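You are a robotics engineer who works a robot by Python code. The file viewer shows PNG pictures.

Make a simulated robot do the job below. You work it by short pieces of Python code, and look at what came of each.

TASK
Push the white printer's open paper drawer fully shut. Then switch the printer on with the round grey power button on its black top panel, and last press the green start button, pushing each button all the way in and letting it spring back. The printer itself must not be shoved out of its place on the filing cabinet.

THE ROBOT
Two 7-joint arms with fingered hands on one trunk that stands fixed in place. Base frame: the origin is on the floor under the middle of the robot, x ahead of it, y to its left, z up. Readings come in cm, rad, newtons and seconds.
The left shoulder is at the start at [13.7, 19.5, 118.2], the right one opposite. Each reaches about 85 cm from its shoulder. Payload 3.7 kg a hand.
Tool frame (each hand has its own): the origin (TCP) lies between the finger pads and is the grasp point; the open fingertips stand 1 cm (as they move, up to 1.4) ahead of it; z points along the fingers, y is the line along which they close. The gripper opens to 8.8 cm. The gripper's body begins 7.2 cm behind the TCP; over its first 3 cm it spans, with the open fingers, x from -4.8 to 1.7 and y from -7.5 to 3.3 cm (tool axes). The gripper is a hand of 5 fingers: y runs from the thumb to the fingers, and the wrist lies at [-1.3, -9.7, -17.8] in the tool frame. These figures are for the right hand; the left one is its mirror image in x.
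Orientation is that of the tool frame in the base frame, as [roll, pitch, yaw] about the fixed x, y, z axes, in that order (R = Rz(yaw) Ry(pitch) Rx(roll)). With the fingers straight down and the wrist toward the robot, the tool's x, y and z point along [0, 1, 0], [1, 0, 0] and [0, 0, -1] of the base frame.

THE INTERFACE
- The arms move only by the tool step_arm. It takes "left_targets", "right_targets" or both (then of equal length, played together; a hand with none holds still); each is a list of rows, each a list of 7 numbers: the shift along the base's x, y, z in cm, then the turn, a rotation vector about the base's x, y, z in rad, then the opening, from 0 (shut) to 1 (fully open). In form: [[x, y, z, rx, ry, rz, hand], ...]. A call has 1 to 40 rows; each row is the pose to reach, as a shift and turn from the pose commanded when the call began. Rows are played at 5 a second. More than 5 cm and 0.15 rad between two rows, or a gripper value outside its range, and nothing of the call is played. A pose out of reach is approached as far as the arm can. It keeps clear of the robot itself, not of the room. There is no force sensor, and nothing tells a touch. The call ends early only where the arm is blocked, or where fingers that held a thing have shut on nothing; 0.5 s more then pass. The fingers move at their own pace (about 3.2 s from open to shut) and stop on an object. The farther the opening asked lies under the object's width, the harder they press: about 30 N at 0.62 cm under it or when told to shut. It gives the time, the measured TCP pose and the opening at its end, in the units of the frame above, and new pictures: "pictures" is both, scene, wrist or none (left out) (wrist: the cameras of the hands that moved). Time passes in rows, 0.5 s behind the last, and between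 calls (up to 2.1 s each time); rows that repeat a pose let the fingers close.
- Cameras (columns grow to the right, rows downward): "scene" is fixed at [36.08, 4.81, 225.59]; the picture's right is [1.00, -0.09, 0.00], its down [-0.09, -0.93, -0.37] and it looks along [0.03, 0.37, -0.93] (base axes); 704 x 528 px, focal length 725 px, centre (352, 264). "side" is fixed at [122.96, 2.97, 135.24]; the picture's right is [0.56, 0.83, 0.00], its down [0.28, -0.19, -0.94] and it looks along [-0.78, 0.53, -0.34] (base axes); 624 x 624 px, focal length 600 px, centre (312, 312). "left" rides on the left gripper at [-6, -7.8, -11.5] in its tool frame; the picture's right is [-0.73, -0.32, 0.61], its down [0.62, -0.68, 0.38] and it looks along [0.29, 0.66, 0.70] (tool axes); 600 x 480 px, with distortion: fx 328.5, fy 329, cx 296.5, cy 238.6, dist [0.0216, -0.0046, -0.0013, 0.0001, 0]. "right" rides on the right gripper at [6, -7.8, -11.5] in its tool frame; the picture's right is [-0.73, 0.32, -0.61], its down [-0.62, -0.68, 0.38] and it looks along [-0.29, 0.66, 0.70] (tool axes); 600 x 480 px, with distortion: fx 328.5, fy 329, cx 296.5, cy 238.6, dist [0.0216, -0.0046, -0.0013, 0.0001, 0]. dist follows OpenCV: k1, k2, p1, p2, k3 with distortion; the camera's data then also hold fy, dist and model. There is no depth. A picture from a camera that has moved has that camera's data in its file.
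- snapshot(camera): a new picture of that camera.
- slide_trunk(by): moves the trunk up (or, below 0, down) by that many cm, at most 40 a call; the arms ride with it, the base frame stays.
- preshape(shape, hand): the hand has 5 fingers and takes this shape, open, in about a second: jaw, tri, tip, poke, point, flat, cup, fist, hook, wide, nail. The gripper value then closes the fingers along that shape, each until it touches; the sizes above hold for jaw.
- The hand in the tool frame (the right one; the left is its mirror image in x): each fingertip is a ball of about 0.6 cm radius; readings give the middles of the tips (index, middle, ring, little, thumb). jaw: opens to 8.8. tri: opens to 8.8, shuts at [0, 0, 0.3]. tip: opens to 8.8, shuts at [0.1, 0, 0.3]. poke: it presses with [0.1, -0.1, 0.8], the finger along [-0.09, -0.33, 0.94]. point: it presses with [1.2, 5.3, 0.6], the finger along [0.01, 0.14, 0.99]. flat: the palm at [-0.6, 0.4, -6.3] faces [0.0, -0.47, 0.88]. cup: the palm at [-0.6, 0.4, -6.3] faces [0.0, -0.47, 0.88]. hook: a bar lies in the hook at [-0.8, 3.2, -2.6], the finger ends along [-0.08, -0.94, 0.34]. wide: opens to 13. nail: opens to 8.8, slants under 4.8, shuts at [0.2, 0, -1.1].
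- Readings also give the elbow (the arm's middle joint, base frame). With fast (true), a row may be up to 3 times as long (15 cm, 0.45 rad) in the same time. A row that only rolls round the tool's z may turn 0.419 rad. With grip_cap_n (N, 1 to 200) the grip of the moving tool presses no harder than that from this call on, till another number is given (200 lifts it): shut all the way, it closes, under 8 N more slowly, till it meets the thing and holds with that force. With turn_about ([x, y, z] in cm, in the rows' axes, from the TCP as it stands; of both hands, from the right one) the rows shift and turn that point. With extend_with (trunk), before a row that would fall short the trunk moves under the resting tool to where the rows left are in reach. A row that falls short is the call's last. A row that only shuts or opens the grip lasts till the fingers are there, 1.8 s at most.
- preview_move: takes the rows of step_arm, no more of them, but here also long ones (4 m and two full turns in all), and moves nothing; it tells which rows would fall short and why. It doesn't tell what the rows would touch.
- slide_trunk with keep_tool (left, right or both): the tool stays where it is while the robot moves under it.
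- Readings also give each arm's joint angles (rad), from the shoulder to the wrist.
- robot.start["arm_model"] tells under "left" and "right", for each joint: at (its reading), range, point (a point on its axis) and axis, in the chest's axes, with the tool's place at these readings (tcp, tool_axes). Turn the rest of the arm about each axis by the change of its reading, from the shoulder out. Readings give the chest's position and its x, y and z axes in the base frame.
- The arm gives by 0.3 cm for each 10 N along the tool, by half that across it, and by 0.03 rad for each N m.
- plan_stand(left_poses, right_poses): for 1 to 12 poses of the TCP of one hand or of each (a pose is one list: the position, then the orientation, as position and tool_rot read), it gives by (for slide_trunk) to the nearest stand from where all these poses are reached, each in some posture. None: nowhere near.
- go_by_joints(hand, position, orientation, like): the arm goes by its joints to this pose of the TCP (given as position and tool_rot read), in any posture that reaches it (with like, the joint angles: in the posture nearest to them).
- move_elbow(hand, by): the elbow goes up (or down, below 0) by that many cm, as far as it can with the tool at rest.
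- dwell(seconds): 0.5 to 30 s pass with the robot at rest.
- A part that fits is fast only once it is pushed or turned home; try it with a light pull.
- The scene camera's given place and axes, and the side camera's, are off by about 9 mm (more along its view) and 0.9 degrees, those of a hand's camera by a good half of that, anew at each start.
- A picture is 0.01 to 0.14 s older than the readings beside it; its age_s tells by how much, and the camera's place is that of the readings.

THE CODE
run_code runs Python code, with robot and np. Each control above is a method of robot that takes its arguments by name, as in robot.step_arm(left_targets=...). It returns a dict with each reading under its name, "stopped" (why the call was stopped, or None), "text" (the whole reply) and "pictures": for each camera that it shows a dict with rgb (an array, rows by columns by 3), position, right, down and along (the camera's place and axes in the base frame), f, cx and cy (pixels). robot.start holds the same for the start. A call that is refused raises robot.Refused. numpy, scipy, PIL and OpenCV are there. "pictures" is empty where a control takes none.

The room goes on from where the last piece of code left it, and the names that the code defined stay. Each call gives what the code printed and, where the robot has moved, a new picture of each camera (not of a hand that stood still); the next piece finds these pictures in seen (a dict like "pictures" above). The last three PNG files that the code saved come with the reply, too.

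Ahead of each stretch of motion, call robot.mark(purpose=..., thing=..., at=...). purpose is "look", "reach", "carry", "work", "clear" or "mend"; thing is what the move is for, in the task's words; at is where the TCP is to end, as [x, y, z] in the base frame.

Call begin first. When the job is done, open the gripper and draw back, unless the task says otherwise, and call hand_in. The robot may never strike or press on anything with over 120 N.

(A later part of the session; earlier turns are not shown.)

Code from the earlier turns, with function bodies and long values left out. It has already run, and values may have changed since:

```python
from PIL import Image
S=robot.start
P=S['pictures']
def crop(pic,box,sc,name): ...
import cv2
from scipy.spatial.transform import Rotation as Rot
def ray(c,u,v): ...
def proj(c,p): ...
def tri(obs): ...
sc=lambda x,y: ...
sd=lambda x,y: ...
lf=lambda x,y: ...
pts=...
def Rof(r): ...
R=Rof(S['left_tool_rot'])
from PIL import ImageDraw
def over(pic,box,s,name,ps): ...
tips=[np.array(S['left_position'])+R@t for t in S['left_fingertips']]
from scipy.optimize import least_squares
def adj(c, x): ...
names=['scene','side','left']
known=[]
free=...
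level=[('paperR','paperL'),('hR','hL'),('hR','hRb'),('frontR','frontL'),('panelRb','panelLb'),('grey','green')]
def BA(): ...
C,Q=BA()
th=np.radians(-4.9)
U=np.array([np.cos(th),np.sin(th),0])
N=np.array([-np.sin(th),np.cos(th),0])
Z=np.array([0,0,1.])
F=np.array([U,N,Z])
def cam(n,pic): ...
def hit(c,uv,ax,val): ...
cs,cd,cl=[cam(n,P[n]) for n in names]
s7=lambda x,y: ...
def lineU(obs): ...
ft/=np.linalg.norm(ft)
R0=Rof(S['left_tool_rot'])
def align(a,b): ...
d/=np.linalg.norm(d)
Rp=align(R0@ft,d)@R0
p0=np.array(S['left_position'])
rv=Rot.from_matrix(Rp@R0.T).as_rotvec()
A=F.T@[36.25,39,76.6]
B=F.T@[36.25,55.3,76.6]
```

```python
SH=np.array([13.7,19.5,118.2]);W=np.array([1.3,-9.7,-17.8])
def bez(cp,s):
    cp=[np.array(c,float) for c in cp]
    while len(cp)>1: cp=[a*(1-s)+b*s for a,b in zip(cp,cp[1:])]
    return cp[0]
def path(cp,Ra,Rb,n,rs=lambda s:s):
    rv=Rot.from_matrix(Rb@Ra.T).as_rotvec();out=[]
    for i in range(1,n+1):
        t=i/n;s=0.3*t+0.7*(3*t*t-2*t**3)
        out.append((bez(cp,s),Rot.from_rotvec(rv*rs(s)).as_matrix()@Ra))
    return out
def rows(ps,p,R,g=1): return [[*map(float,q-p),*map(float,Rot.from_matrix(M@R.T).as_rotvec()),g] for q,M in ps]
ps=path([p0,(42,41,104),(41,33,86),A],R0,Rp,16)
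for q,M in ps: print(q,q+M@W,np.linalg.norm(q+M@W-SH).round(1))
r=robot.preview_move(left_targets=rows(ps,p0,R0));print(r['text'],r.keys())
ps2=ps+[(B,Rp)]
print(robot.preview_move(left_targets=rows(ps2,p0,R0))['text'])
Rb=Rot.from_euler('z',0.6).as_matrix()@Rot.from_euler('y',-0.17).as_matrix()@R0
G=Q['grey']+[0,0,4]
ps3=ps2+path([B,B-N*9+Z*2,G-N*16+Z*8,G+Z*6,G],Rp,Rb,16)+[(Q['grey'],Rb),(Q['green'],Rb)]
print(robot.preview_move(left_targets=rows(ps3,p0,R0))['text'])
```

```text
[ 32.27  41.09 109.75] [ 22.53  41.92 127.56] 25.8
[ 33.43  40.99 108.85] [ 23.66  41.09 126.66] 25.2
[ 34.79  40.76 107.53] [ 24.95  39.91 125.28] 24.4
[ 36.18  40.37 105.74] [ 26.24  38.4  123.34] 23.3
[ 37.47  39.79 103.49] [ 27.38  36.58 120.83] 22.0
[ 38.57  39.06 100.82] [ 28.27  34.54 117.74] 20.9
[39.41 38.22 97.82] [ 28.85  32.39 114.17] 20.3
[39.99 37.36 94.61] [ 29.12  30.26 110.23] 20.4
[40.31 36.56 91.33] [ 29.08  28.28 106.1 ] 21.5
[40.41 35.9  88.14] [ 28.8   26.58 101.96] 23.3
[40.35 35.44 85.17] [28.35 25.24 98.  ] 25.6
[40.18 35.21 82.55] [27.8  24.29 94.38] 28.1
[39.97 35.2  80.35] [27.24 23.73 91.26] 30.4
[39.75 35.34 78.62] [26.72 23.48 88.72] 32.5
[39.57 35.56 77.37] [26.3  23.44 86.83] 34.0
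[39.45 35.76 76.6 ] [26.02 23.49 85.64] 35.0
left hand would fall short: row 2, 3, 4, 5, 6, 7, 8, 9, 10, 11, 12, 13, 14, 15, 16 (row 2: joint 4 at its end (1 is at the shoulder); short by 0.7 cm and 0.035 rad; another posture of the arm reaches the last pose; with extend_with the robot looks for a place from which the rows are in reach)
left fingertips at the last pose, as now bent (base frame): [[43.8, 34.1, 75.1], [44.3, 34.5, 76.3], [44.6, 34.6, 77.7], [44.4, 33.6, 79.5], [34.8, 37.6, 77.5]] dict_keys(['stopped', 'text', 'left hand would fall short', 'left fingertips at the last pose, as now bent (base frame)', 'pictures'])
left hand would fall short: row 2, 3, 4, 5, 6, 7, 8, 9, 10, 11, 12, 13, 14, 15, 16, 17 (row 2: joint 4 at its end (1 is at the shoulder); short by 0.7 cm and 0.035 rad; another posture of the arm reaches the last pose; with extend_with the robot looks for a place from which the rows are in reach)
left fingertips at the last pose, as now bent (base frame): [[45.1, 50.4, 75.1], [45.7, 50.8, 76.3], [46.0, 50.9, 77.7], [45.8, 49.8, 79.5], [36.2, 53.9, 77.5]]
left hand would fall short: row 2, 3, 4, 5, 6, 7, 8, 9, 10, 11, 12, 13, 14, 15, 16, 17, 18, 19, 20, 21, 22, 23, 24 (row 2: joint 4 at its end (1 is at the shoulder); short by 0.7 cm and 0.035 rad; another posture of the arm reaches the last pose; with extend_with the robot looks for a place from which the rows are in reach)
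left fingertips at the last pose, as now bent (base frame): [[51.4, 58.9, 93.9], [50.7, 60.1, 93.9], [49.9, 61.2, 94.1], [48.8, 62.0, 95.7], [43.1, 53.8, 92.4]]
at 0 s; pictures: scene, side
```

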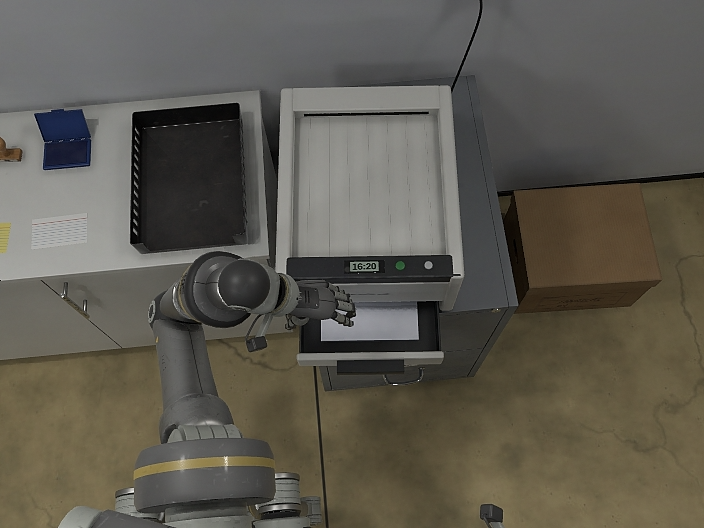

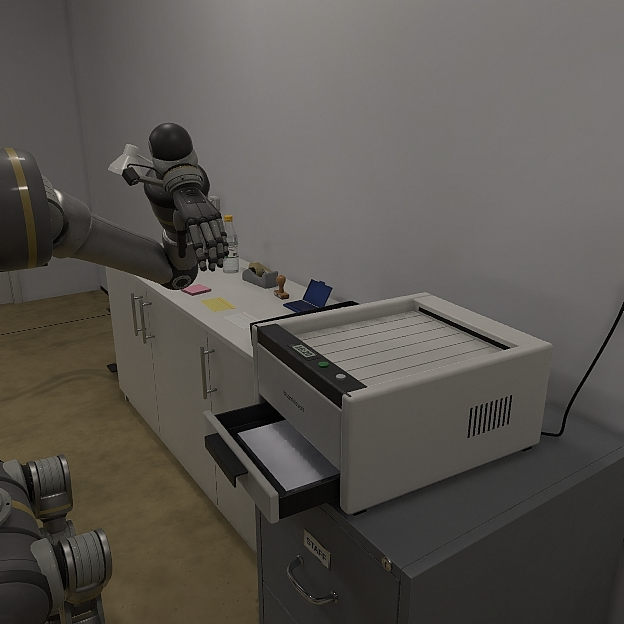

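```python
from scipy.optimize import minimize
def mk(x,n=16):
    rs=lambda s:bez([[0],[x[6]],[x[7]],[1]],s)[0]
    return path([p0,x[:3],x[3:6],A],R0,Rp,n,rs)
def cost(x):
    ps=mk(x);q=np.array([p0]+[p for p,M in ps]);Ms=[R0]+[M for p,M in ps]
    c=np.sum(np.diff(q,axis=0)**2)+300*sum(np.linalg.norm(Rot.from_matrix(b@a.T).as_rotvec())**2 for a,b in zip(Ms,Ms[1:]))
    for i,(p,M) in enumerate(ps):
        c+=50*max(0,min(27.3,26.4+0.2*i)-np.linalg.norm(p+M@W-SH))**2
        l=F@p; dd=np.hypot(max(0,43-l[1]),max(0,l[2]-78.3))
        c+=20*max(0,(4 if i>12 else 5.5)-dd)**2
    return c
o=minimize(cost,[40,46,100,42,38,86,.1,.6],method='BFGS');xb=o.x;print(xb)
ps=mk(xb)
for q,M in ps: print(q,F@q,q+M@W,np.linalg.norm(q+M@W-SH).round(1))
print(robot.preview_move(left_targets=rows(ps,p0,R0))['text'])
ps2=ps+[(B,Rp)]
print(robot.preview_move(left_targets=rows(ps2,p0,R0))['text'])
ps3=ps2+path([B,B-N*9+Z*2,G-N*16+Z*8,G+Z*6,G],Rp,Rb,16)+[(Q['grey'],Rb),(Q['green'],Rb)]
print(robot.preview_move(left_targets=rows(ps3,p0,R0))['text'])
```

```text
[43.37 50.24 90.28 50.12 35.46 95.6   0.22  0.31]
[ 32.39  41.8  108.74] [ 28.7   44.41 108.74] [ 22.65  42.79 126.54] 26.3
[ 33.79  42.65 106.56] [ 30.02  45.38 106.56] [ 24.04  43.19 124.37] 26.6
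[ 35.52  43.45 104.05] [ 31.68  46.32 104.05] [ 25.74  43.41 121.85] 27.0
[ 37.44  43.97 101.49] [ 33.55  47.01 101.49] [ 27.61  43.27 119.25] 27.6
[39.38 44.08 99.06] [35.47 47.28 99.06] [ 29.5   42.62 116.75] 28.0
[41.2  43.71 96.87] [37.32 47.07 96.87] [ 31.23  41.4  114.41] 28.3
[42.76 42.9  94.89] [38.94 46.4  94.89] [ 32.66  39.63 112.21] 28.3
[43.92 41.75 93.06] [40.19 45.35 93.06] [ 33.65  37.39 110.04] 28.0
[44.6  40.41 91.26] [40.99 44.07 91.26] [ 34.1   34.84 107.73] 27.6
[44.76 39.05 89.35] [41.27 42.73 89.35] [ 33.96  32.19 105.12] 27.2
[44.42 37.84 87.24] [41.03 41.5  87.24] [ 33.23  29.65 102.08] 27.3
[43.65 36.89 84.94] [40.34 40.48 84.94] [31.99 27.44 98.63] 27.9
[42.57 36.24 82.51] [39.32 39.75 82.51] [30.41 25.7  94.9 ] 29.3
[41.38 35.89 80.13] [38.16 39.3  80.13] [28.7  24.51 91.19] 31.3
[40.26 35.77 78.07] [37.06 39.08 78.07] [27.15 23.81 87.95] 33.4
[39.45 35.76 76.6 ] [36.25 39.   76.6 ] [26.02 23.49 85.64] 35.0
every row is in reach
left fingertips at the last pose, as now bent (base frame): [[43.8, 34.1, 75.1], [44.3, 34.5, 76.3], [44.6, 34.6, 77.7], [44.4, 33.6, 79.5], [34.8, 37.6, 77.5]]
every row is in reach
left fingertips at the last pose, as now bent (base frame): [[45.1, 50.4, 75.1], [45.7, 50.8, 76.3], [46.0, 50.9, 77.7], [45.8, 49.8, 79.5], [36.2, 53.9, 77.5]]
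every row is in reach
left fingertips at the last pose, as now bent (base frame): [[51.4, 58.9, 93.9], [50.7, 60.1, 93.9], [49.9, 61.2, 94.1], [48.8, 62.0, 95.7], [43.1, 53.8, 92.4]]
at 0 s; pictures: scene, side
```

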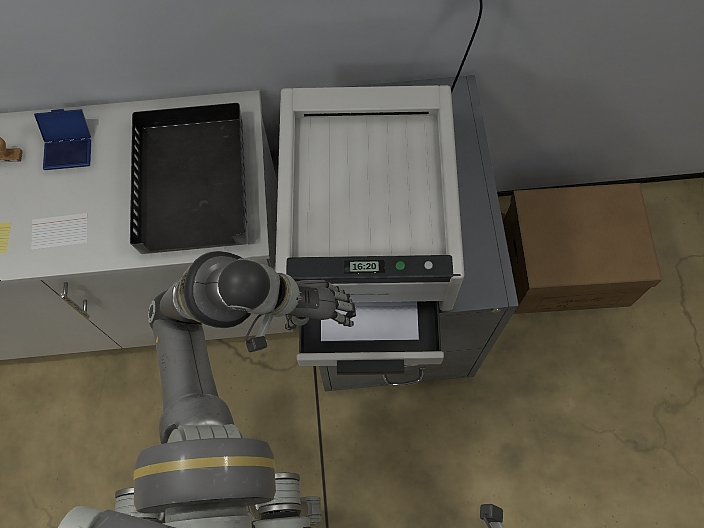

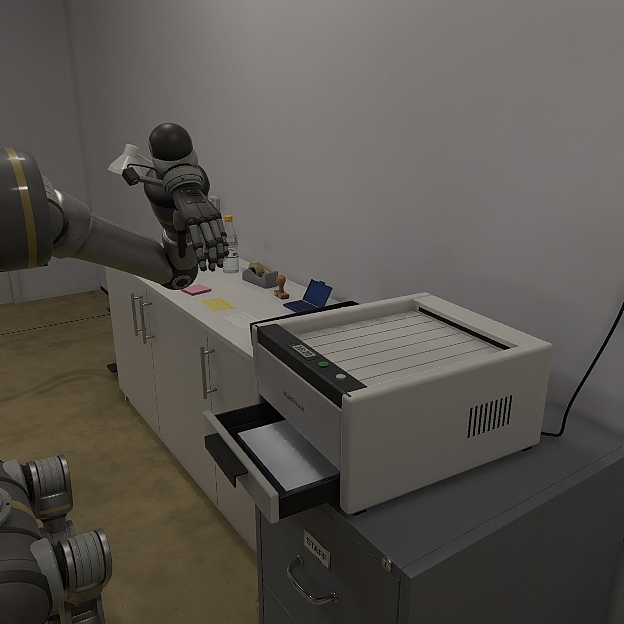

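```python
def show(r):
    for k in ['stopped','time','left_position','left_tool_rot','left_opening','left_fingertips','left_joint angles','left_elbow','chest position']: print(k,r.get(k))
    print('TCP in printer frame',F@np.array(r['left_position']))
def tipsof(r): 
    R=Rof(r['left_tool_rot']);return [np.array(r['left_position'])+R@t for t in r['left_fingertips']]
ps=mk(xb,20)
rw=np.array(rows(ps,p0,R0));dd=np.diff(np.vstack([np.zeros(7),rw]),axis=0)
print(np.linalg.norm(dd[:,:3],axis=1).max(),np.linalg.norm(dd[:,3:6],axis=1).max())
assert 'every row' in robot.preview_move(left_targets=rw.tolist())['text']
robot.mark(purpose='reach',thing="printer's paper drawer",at=A.tolist())
r=robot.preshape(shape='poke',hand='left');show(r)
r1=robot.step_arm(left_targets=rw.tolist(),pictures='both');show(r1)
cp,cR=A.copy(),Rp.copy()
print([F@t for t in tipsof(r1)])
```

```text
2.5923148419623683 0.1052174358110083
stopped None
time 1.6
left_position [31.44, 41.12, 110.28]
left_tool_rot [3.14, 0.0, 1.572]
left_opening 0.0
left_fingertips [[-0.15, 0.53, 0.38], [0.8, -0.32, -3.74], [2.11, -0.59, -4.24], [3.19, -0.67, -4.71], [-0.93, 0.2, -3.28]]
left_joint angles [-0.18, 0.915, 1.459, 2.494, 1.607, -1.936, 0.288]
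left_elbow [5.68, 47.93, 102.13]
chest position [11.78, 0.07, 118.85]
TCP in printer frame [ 27.81  43.66 110.28]
stopped None
time 6.0
left_position [39.24, 35.83, 76.55]
left_tool_rot [-2.622, -1.174, 0.717]
left_opening 0.0
left_fingertips [[-0.22, -0.01, 0.3], [0.74, -0.24, -3.99], [2.18, -0.62, -4.65], [3.13, -0.73, -5.21], [-0.47, -0.19, -3.38]]
left_joint angles [-0.201, 0.846, -0.503, 2.175, -0.864, -1.292, 0.243]
left_elbow [4.91, 43.75, 96.73]
chest position [11.83, -0.09, 118.73]
TCP in printer frame [36.04 39.05 76.55]
[array([36.03, 39.27, 76.25]), array([35.21, 35.65, 78.62]), array([35.11, 35.55, 80.24]), array([35.15, 35.32, 81.32]), array([35.06, 35.86, 77.29])]
at 6 s; pictures: scene, left, side
```

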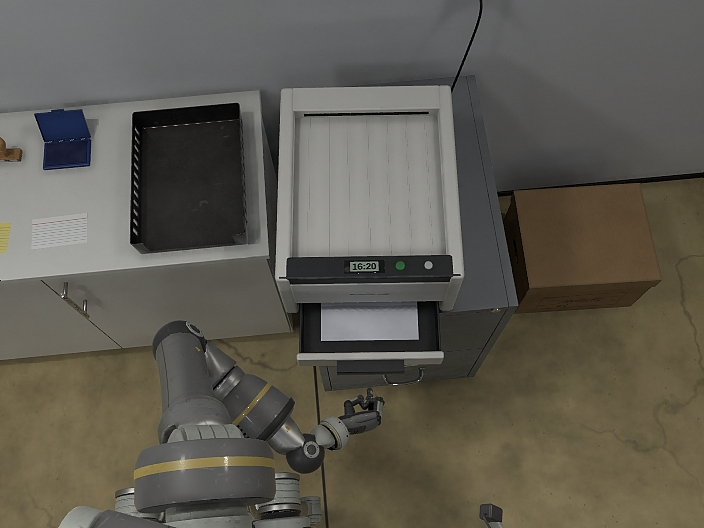

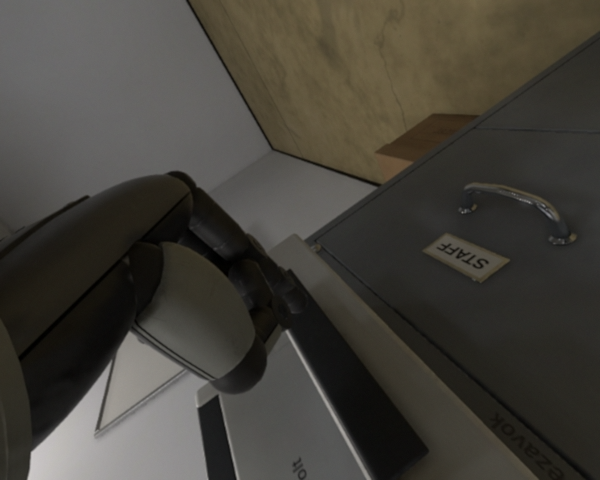

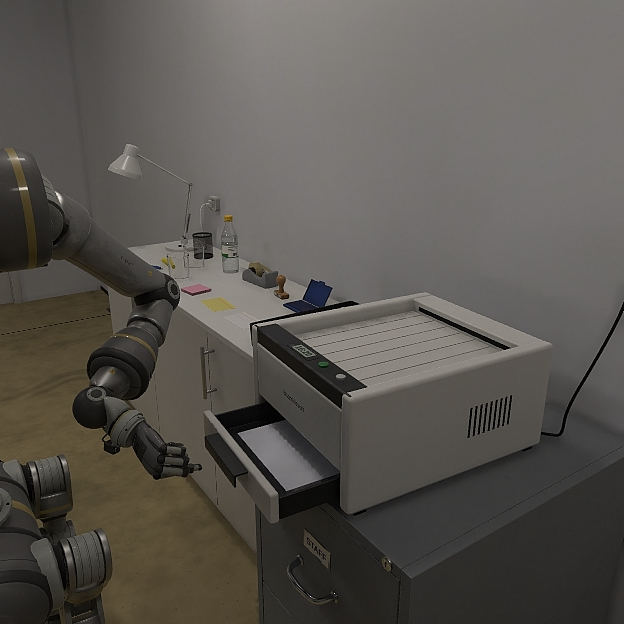

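```python
P1=dict(seen);t1=tipsof(r1)
lip=[F.T@np.array(v) for v in [(43.17,43.1,77.45),(43.17,43.1,75.35),(29.29,43.1,77.45),(29.29,43.1,75.35)]]
print(P1['left']['position'],r1['pictures']['left']['position'])
over(cam('scene',P1['scene']),(320,345,420,435),10,'a.png',t1[:1]+lip)
over(cam('side',P1['side']),(150,410,260,500),10,'b.png',t1[:1]+lip)
over(cam('left',P1['left']),(200,220,460,480),4,'c.png',t1[:1]+lip)
```

```text
[27.52 26.65 76.37] [27.52 26.65 76.37]
at 6 s; pictures: a.png, b.png, c.png
```

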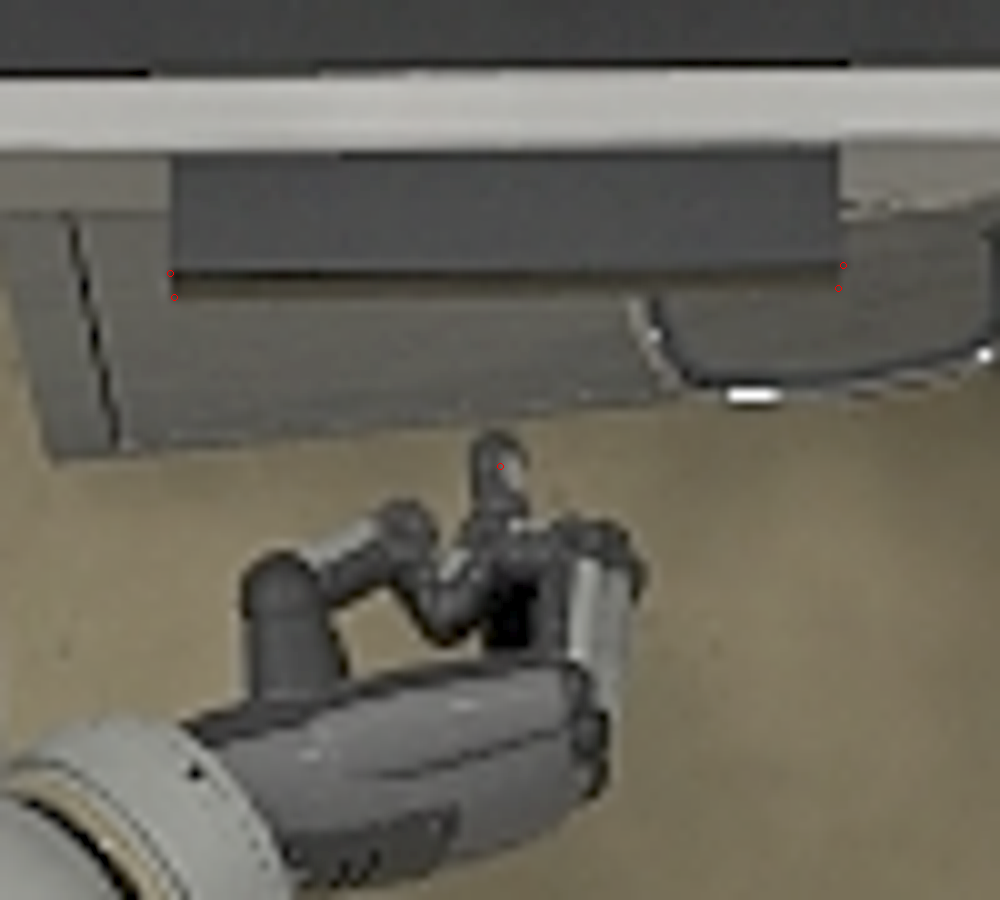

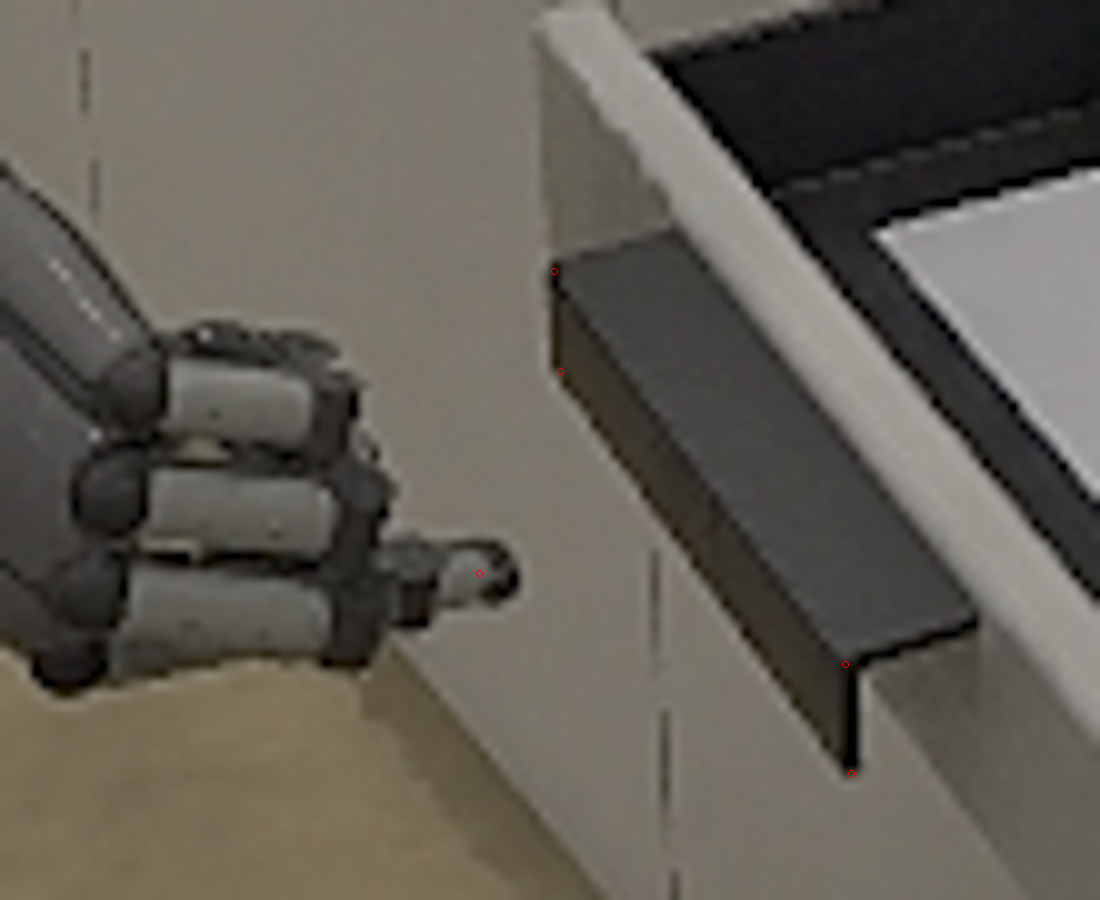

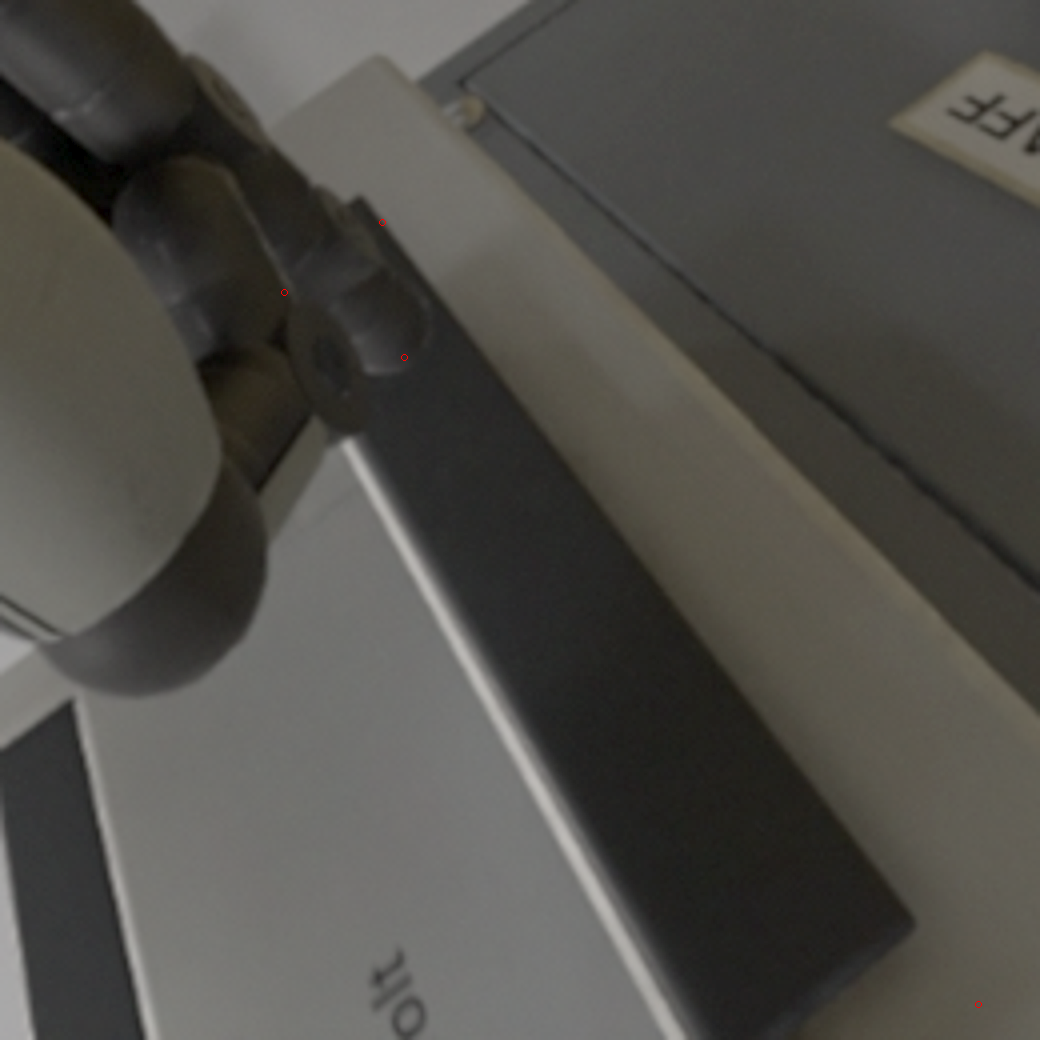

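```python
def go(ps,pictures='both'):
    global cp,cR
    r=robot.step_arm(left_targets=rows(ps,cp,cR),pictures=pictures)
    cp,cR=np.array(ps[-1][0]),ps[-1][1]
    show(r);print('cmd',F@cp,'tip',F@tipsof(r)[0],'rot err',Rot.from_matrix(Rof(r['left_tool_rot'])@cR.T).as_rotvec()*1000)
    return r
ns=[39.7,40.6,41.4,42.1,42.8,43.6,44.5,45.5,46.5,47.5,48.5,49.5,50.5,51.4,52.1,52.6,53.0]
ps=[(F.T@[36.25,n,min(76.75,76.65+.05*i)],Rp) for i,n in enumerate(ns)]
robot.mark(purpose='work',thing="printer's paper drawer",at=ps[-1][0].tolist())
r2=go(ps)
```

```text
stopped None
time 9.9
left_position [40.52, 49.71, 76.75]
left_tool_rot [-2.628, -1.174, 0.721]
left_opening 0.0
left_fingertips [[-0.21, 0.08, 0.22], [0.74, -0.24, -3.99], [2.18, -0.62, -4.65], [3.13, -0.73, -5.21], [-0.49, -0.21, -3.46]]
left_joint angles [-0.394, 1.159, -0.251, 2.004, -0.726, -1.058, 0.574]
left_elbow [6.8, 49.63, 105.72]
chest position [11.7, -0.08, 118.87]
TCP in printer frame [36.13 52.99 76.75]
cmd [36.25 53.   76.75] tip [36.19 53.11 76.47] rot err [-2.35 -2.65 -1.34]
at 10 s; pictures: scene, left, side
```

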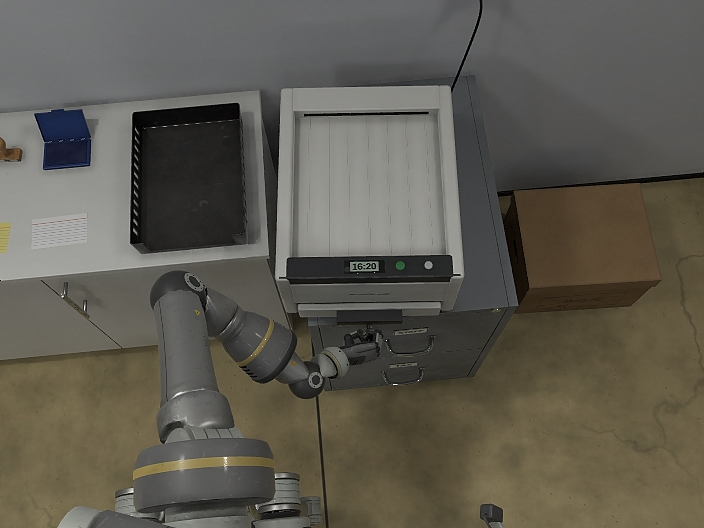

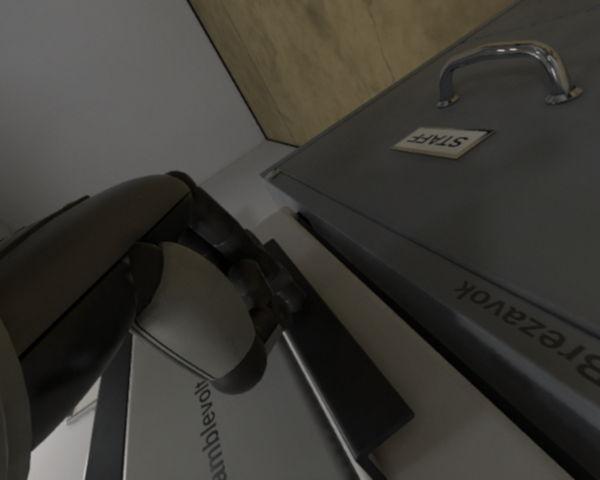

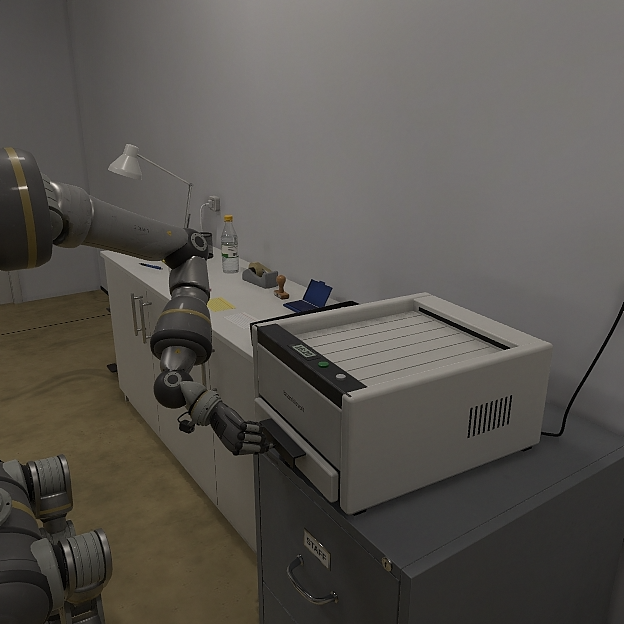

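```python
P2=dict(seen);t2=tipsof(r2)
lip2=[p+N*10.6 for p in lip]
over(cam('scene',P2['scene']),(270,270,470,360),6,'a.png',t2[:1]+lip2)
over(cam('side',P2['side']),(240,385,370,520),8,'b.png',t2[:1]+lip2)
over(cam('left',P2['left']),(200,190,460,480),4,'c.png',t2[:1]+lip2)
```

```text
at 10 s; pictures: a.png, b.png, c.png
```

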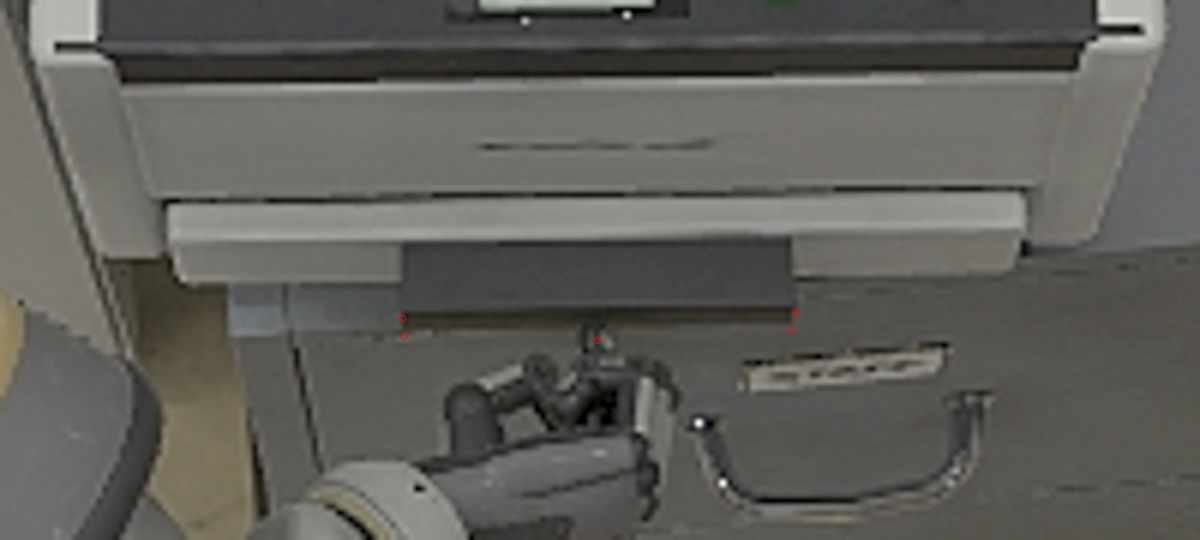

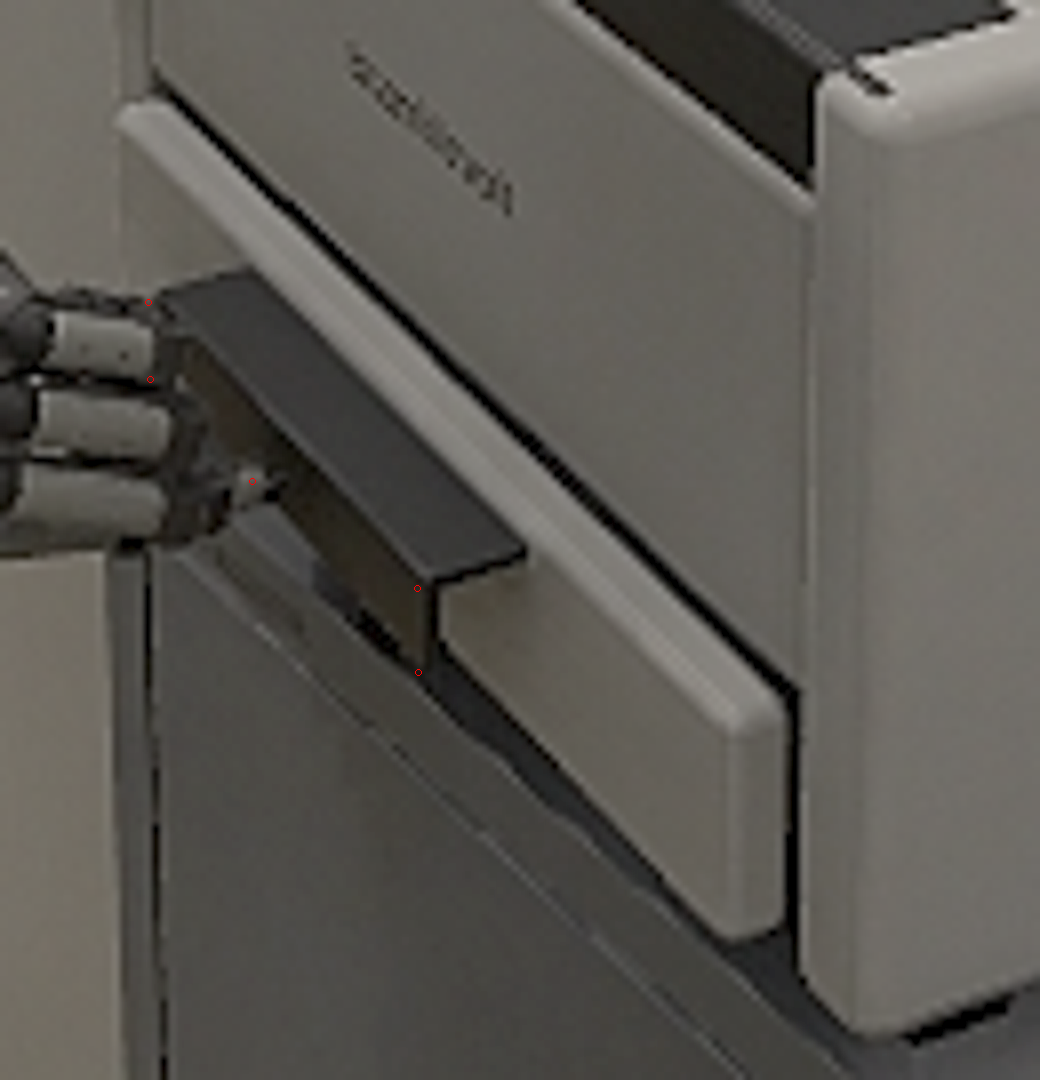

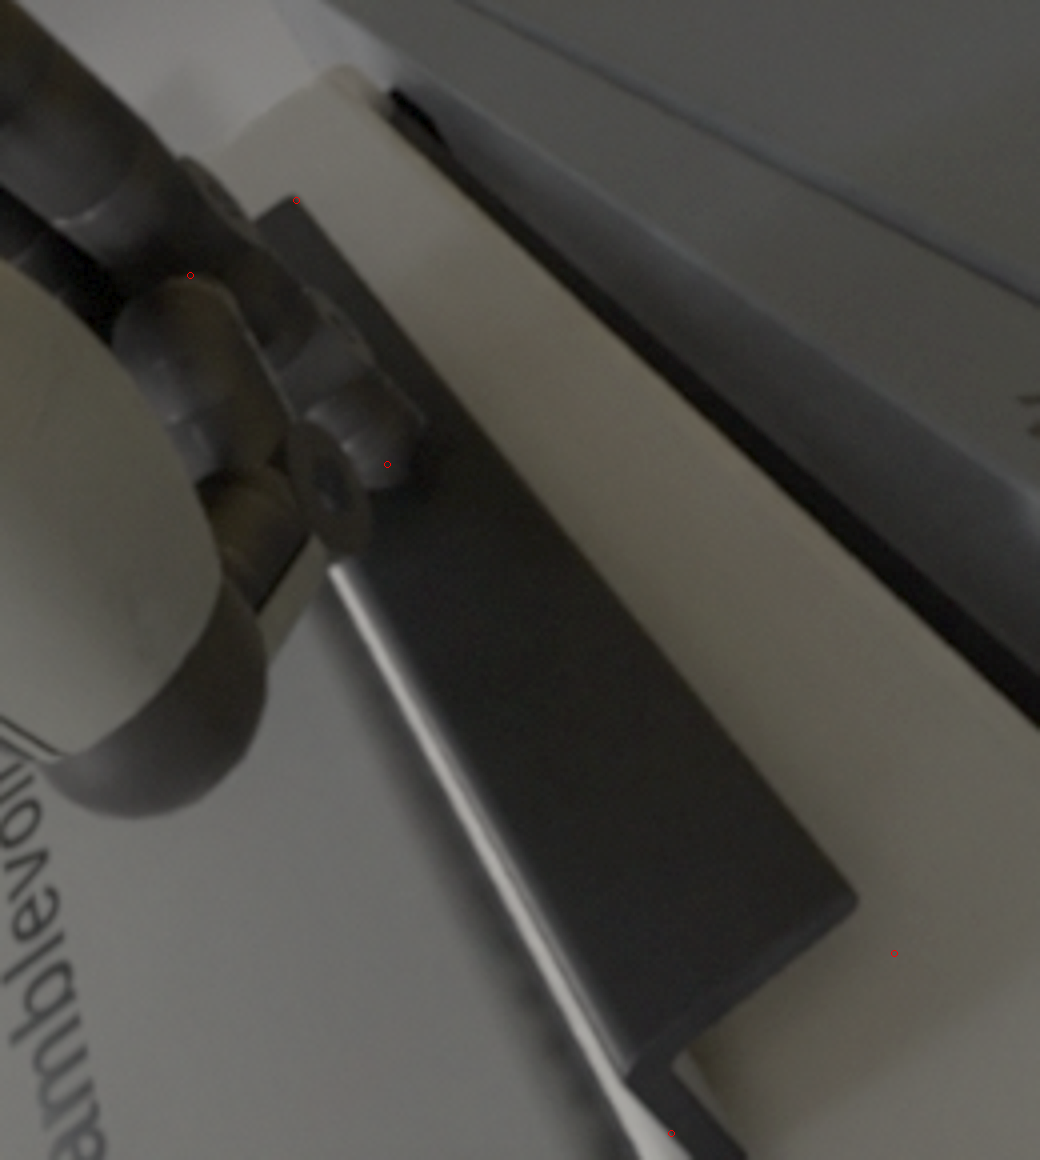

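```python
ps=[(F.T@[36.25,n,76.75],Rp) for n in [53.4,53.8,54.15,54.45,54.7,54.85]]
robot.mark(purpose='work',thing="printer's paper drawer",at=ps[-1][0].tolist())
r3=go(ps)
P3=dict(r3['pictures']);print(P3.keys())
for n in names:
    if n not in P3: P3[n]=robot.snapshot(camera=n)['pictures'][n]
t3=tipsof(r3)
lip3=[p+N*12.45 for p in lip]
over(cam('scene',P3['scene']),(270,270,470,360),6,'a.png',t3[:1]+lip3)
over(cam('side',P3['side']),(240,385,370,520),8,'b.png',t3[:1]+lip3)
over(cam('left',P3['left']),(200,190,460,480),4,'c.png',t3[:1]+lip3)
def shift(a,b,box):
    g=lambda p:cv2.cvtColor(np.asarray(p['rgb']).astype(np.uint8),cv2.COLOR_RGB2GRAY)[box[1]:box[3],box[0]:box[2]].astype(np.float32)
    w=np.eye(2,3,dtype=np.float32)
    cc,w=cv2.findTransformECC(g(a),g(b),w,cv2.MOTION_TRANSLATION);return round(cc,3),w[:,2]
print('printer shift px',shift(P['side'],P3['side'],(455,385,525,445)),shift(P['scene'],P3['scene'],(345,252,445,280)))
```

```text
stopped None
time 11.5
left_position [40.63, 50.92, 76.65]
left_tool_rot [-2.637, -1.167, 0.721]
left_opening 0.0
left_fingertips [[-0.14, 0.04, 0.17], [0.74, -0.24, -3.99], [2.18, -0.62, -4.65], [3.13, -0.73, -5.21], [-0.55, -0.24, -3.6]]
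left_joint angles [-0.426, 1.187, -0.223, 1.981, -0.724, -1.023, 0.618]
left_elbow [7.14, 50.16, 106.36]
chest position [11.79, -0.18, 118.86]
TCP in printer frame [36.13 54.2  76.65]
cmd [36.25 54.85 76.75] tip [36.17 54.31 76.46] rot err [-9.61  0.3  -9.62]
dict_keys(['scene', 'left'])
printer shift px (0.998, array([0.  , 0.02], dtype=float32)) (0.998, array([0.01, 0.  ], dtype=float32))
at 12 s; pictures: scene, left, side, a.png, b.png, c.png
```

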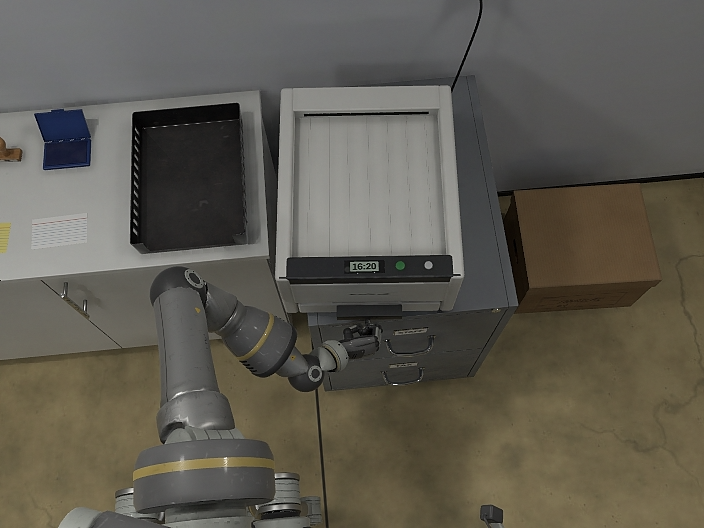

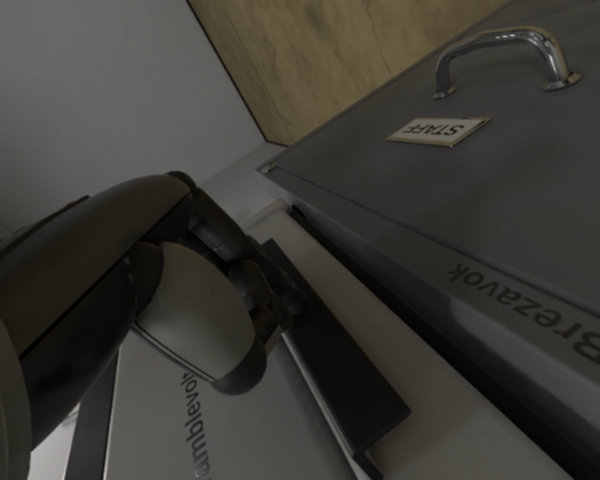

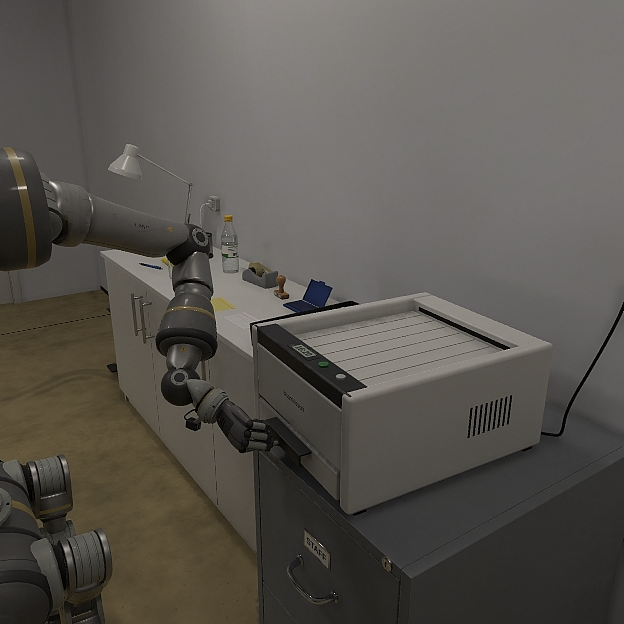

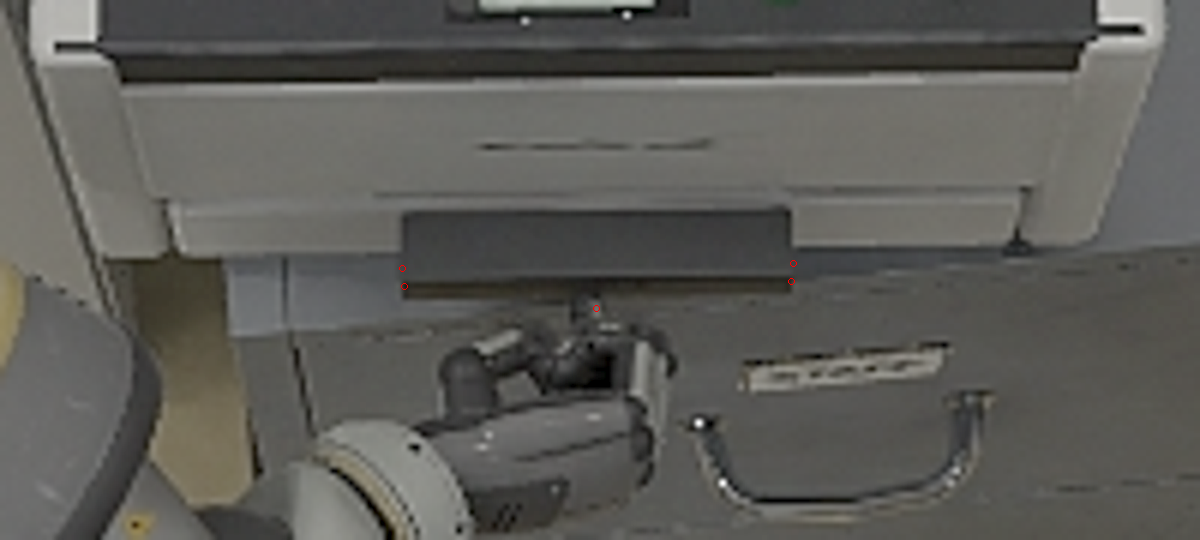

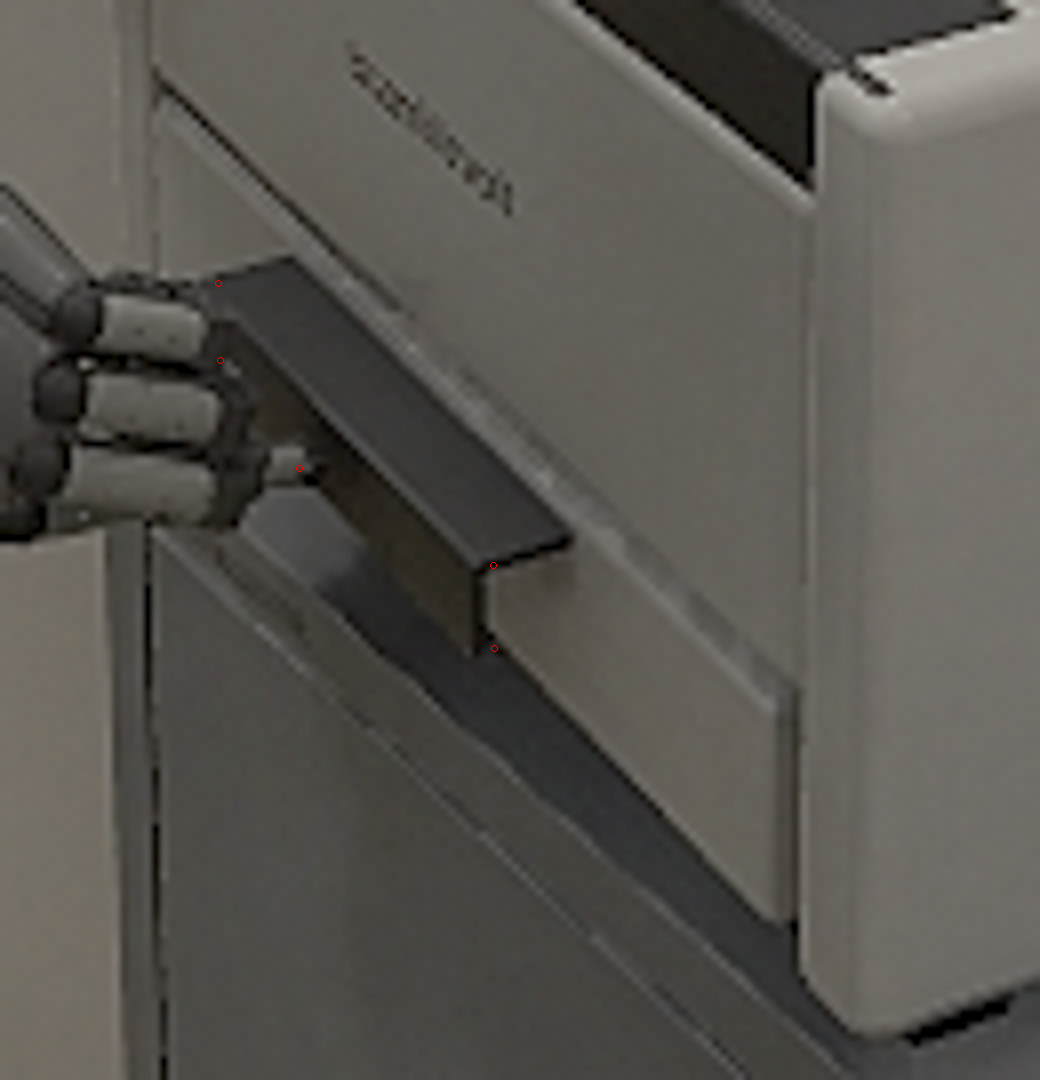

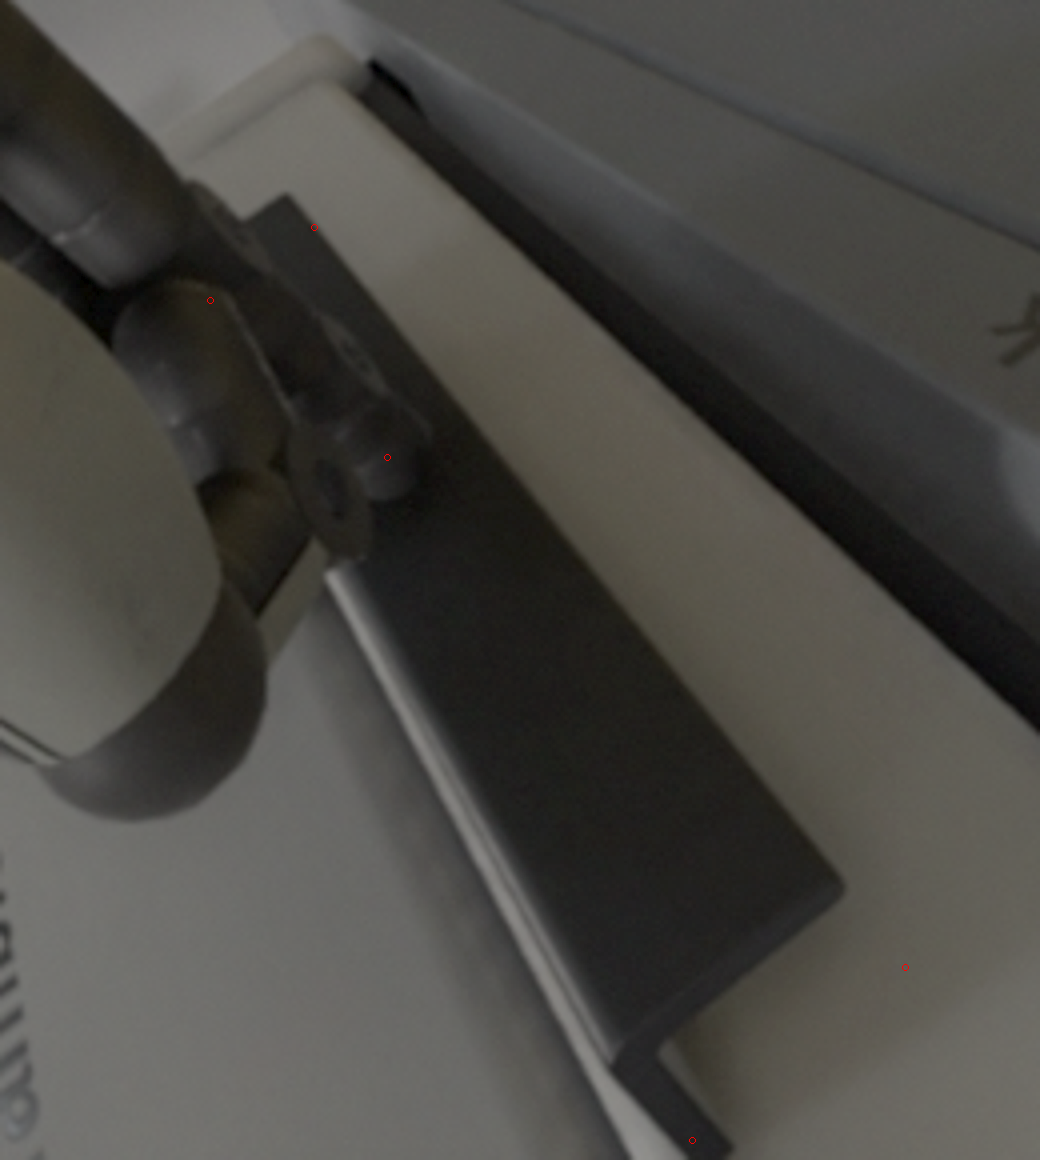

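```python
def enh(pic,box,s,lo,hi,name=None):
    g=np.asarray(pic['rgb']).astype(np.float32).mean(2)[box[1]:box[3],box[0]:box[2]]
    g=cv2.resize(g,None,fx=s,fy=s,interpolation=cv2.INTER_CUBIC)
    g=np.clip((g-lo)/(hi-lo)*255,0,255).astype(np.uint8)
    if name: Image.fromarray(g).save(name)
    return g
Image.fromarray(np.hstack([enh(P3['side'],(248,370,278,430),18,40,130),enh(P3['side'],(324,455,354,515),18,20,110)])).save('a.png')
Image.fromarray(np.hstack([enh(P3['scene'],(280,280,315,320),16,50,160),enh(P3['scene'],(425,280,460,320),16,50,160)])).save('b.png')
enh(P3['left'],(225,185,315,265),12,10,110,'c.png')
s8=lambda x,y:(240+x/8,385+y/8);c6=lambda x,y:(270+x/6,270+y/6)
print('handle base R',F@tri([(cs,c6(791,207)),(cd,s8(572,538))])[0],'L',F@tri([(cs,c6(403,212)),(cd,s8(292,257))])[0])
print('text',lineU([(cs,c6(600,146)),(cd,s8(432,135))]))
print('wall bottom',lineU([(cs,c6(1060,247)),(cd,s8(825,1005))]),'drawer bottom',lineU([(cs,c6(900,246)),(cd,s8(650,800))]))
print('face bottom',lineU([(cs,c6(900,188)),(cd,s8(200,122))]))
```

```text
handle base R [43.12 57.58 77.5 ] L [29.31 57.54 77.65]
text (array([57.7 , 84.14]), array([0., 0.]))
wall bottom (array([57.76, 72.05]), array([-0., -0.])) drawer bottom (array([57.69, 72.65]), array([0., 0.]))
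face bottom (array([58.04, 78.22]), array([ 0., -0.]))
at 12 s; pictures: a.png, b.png, c.png
```

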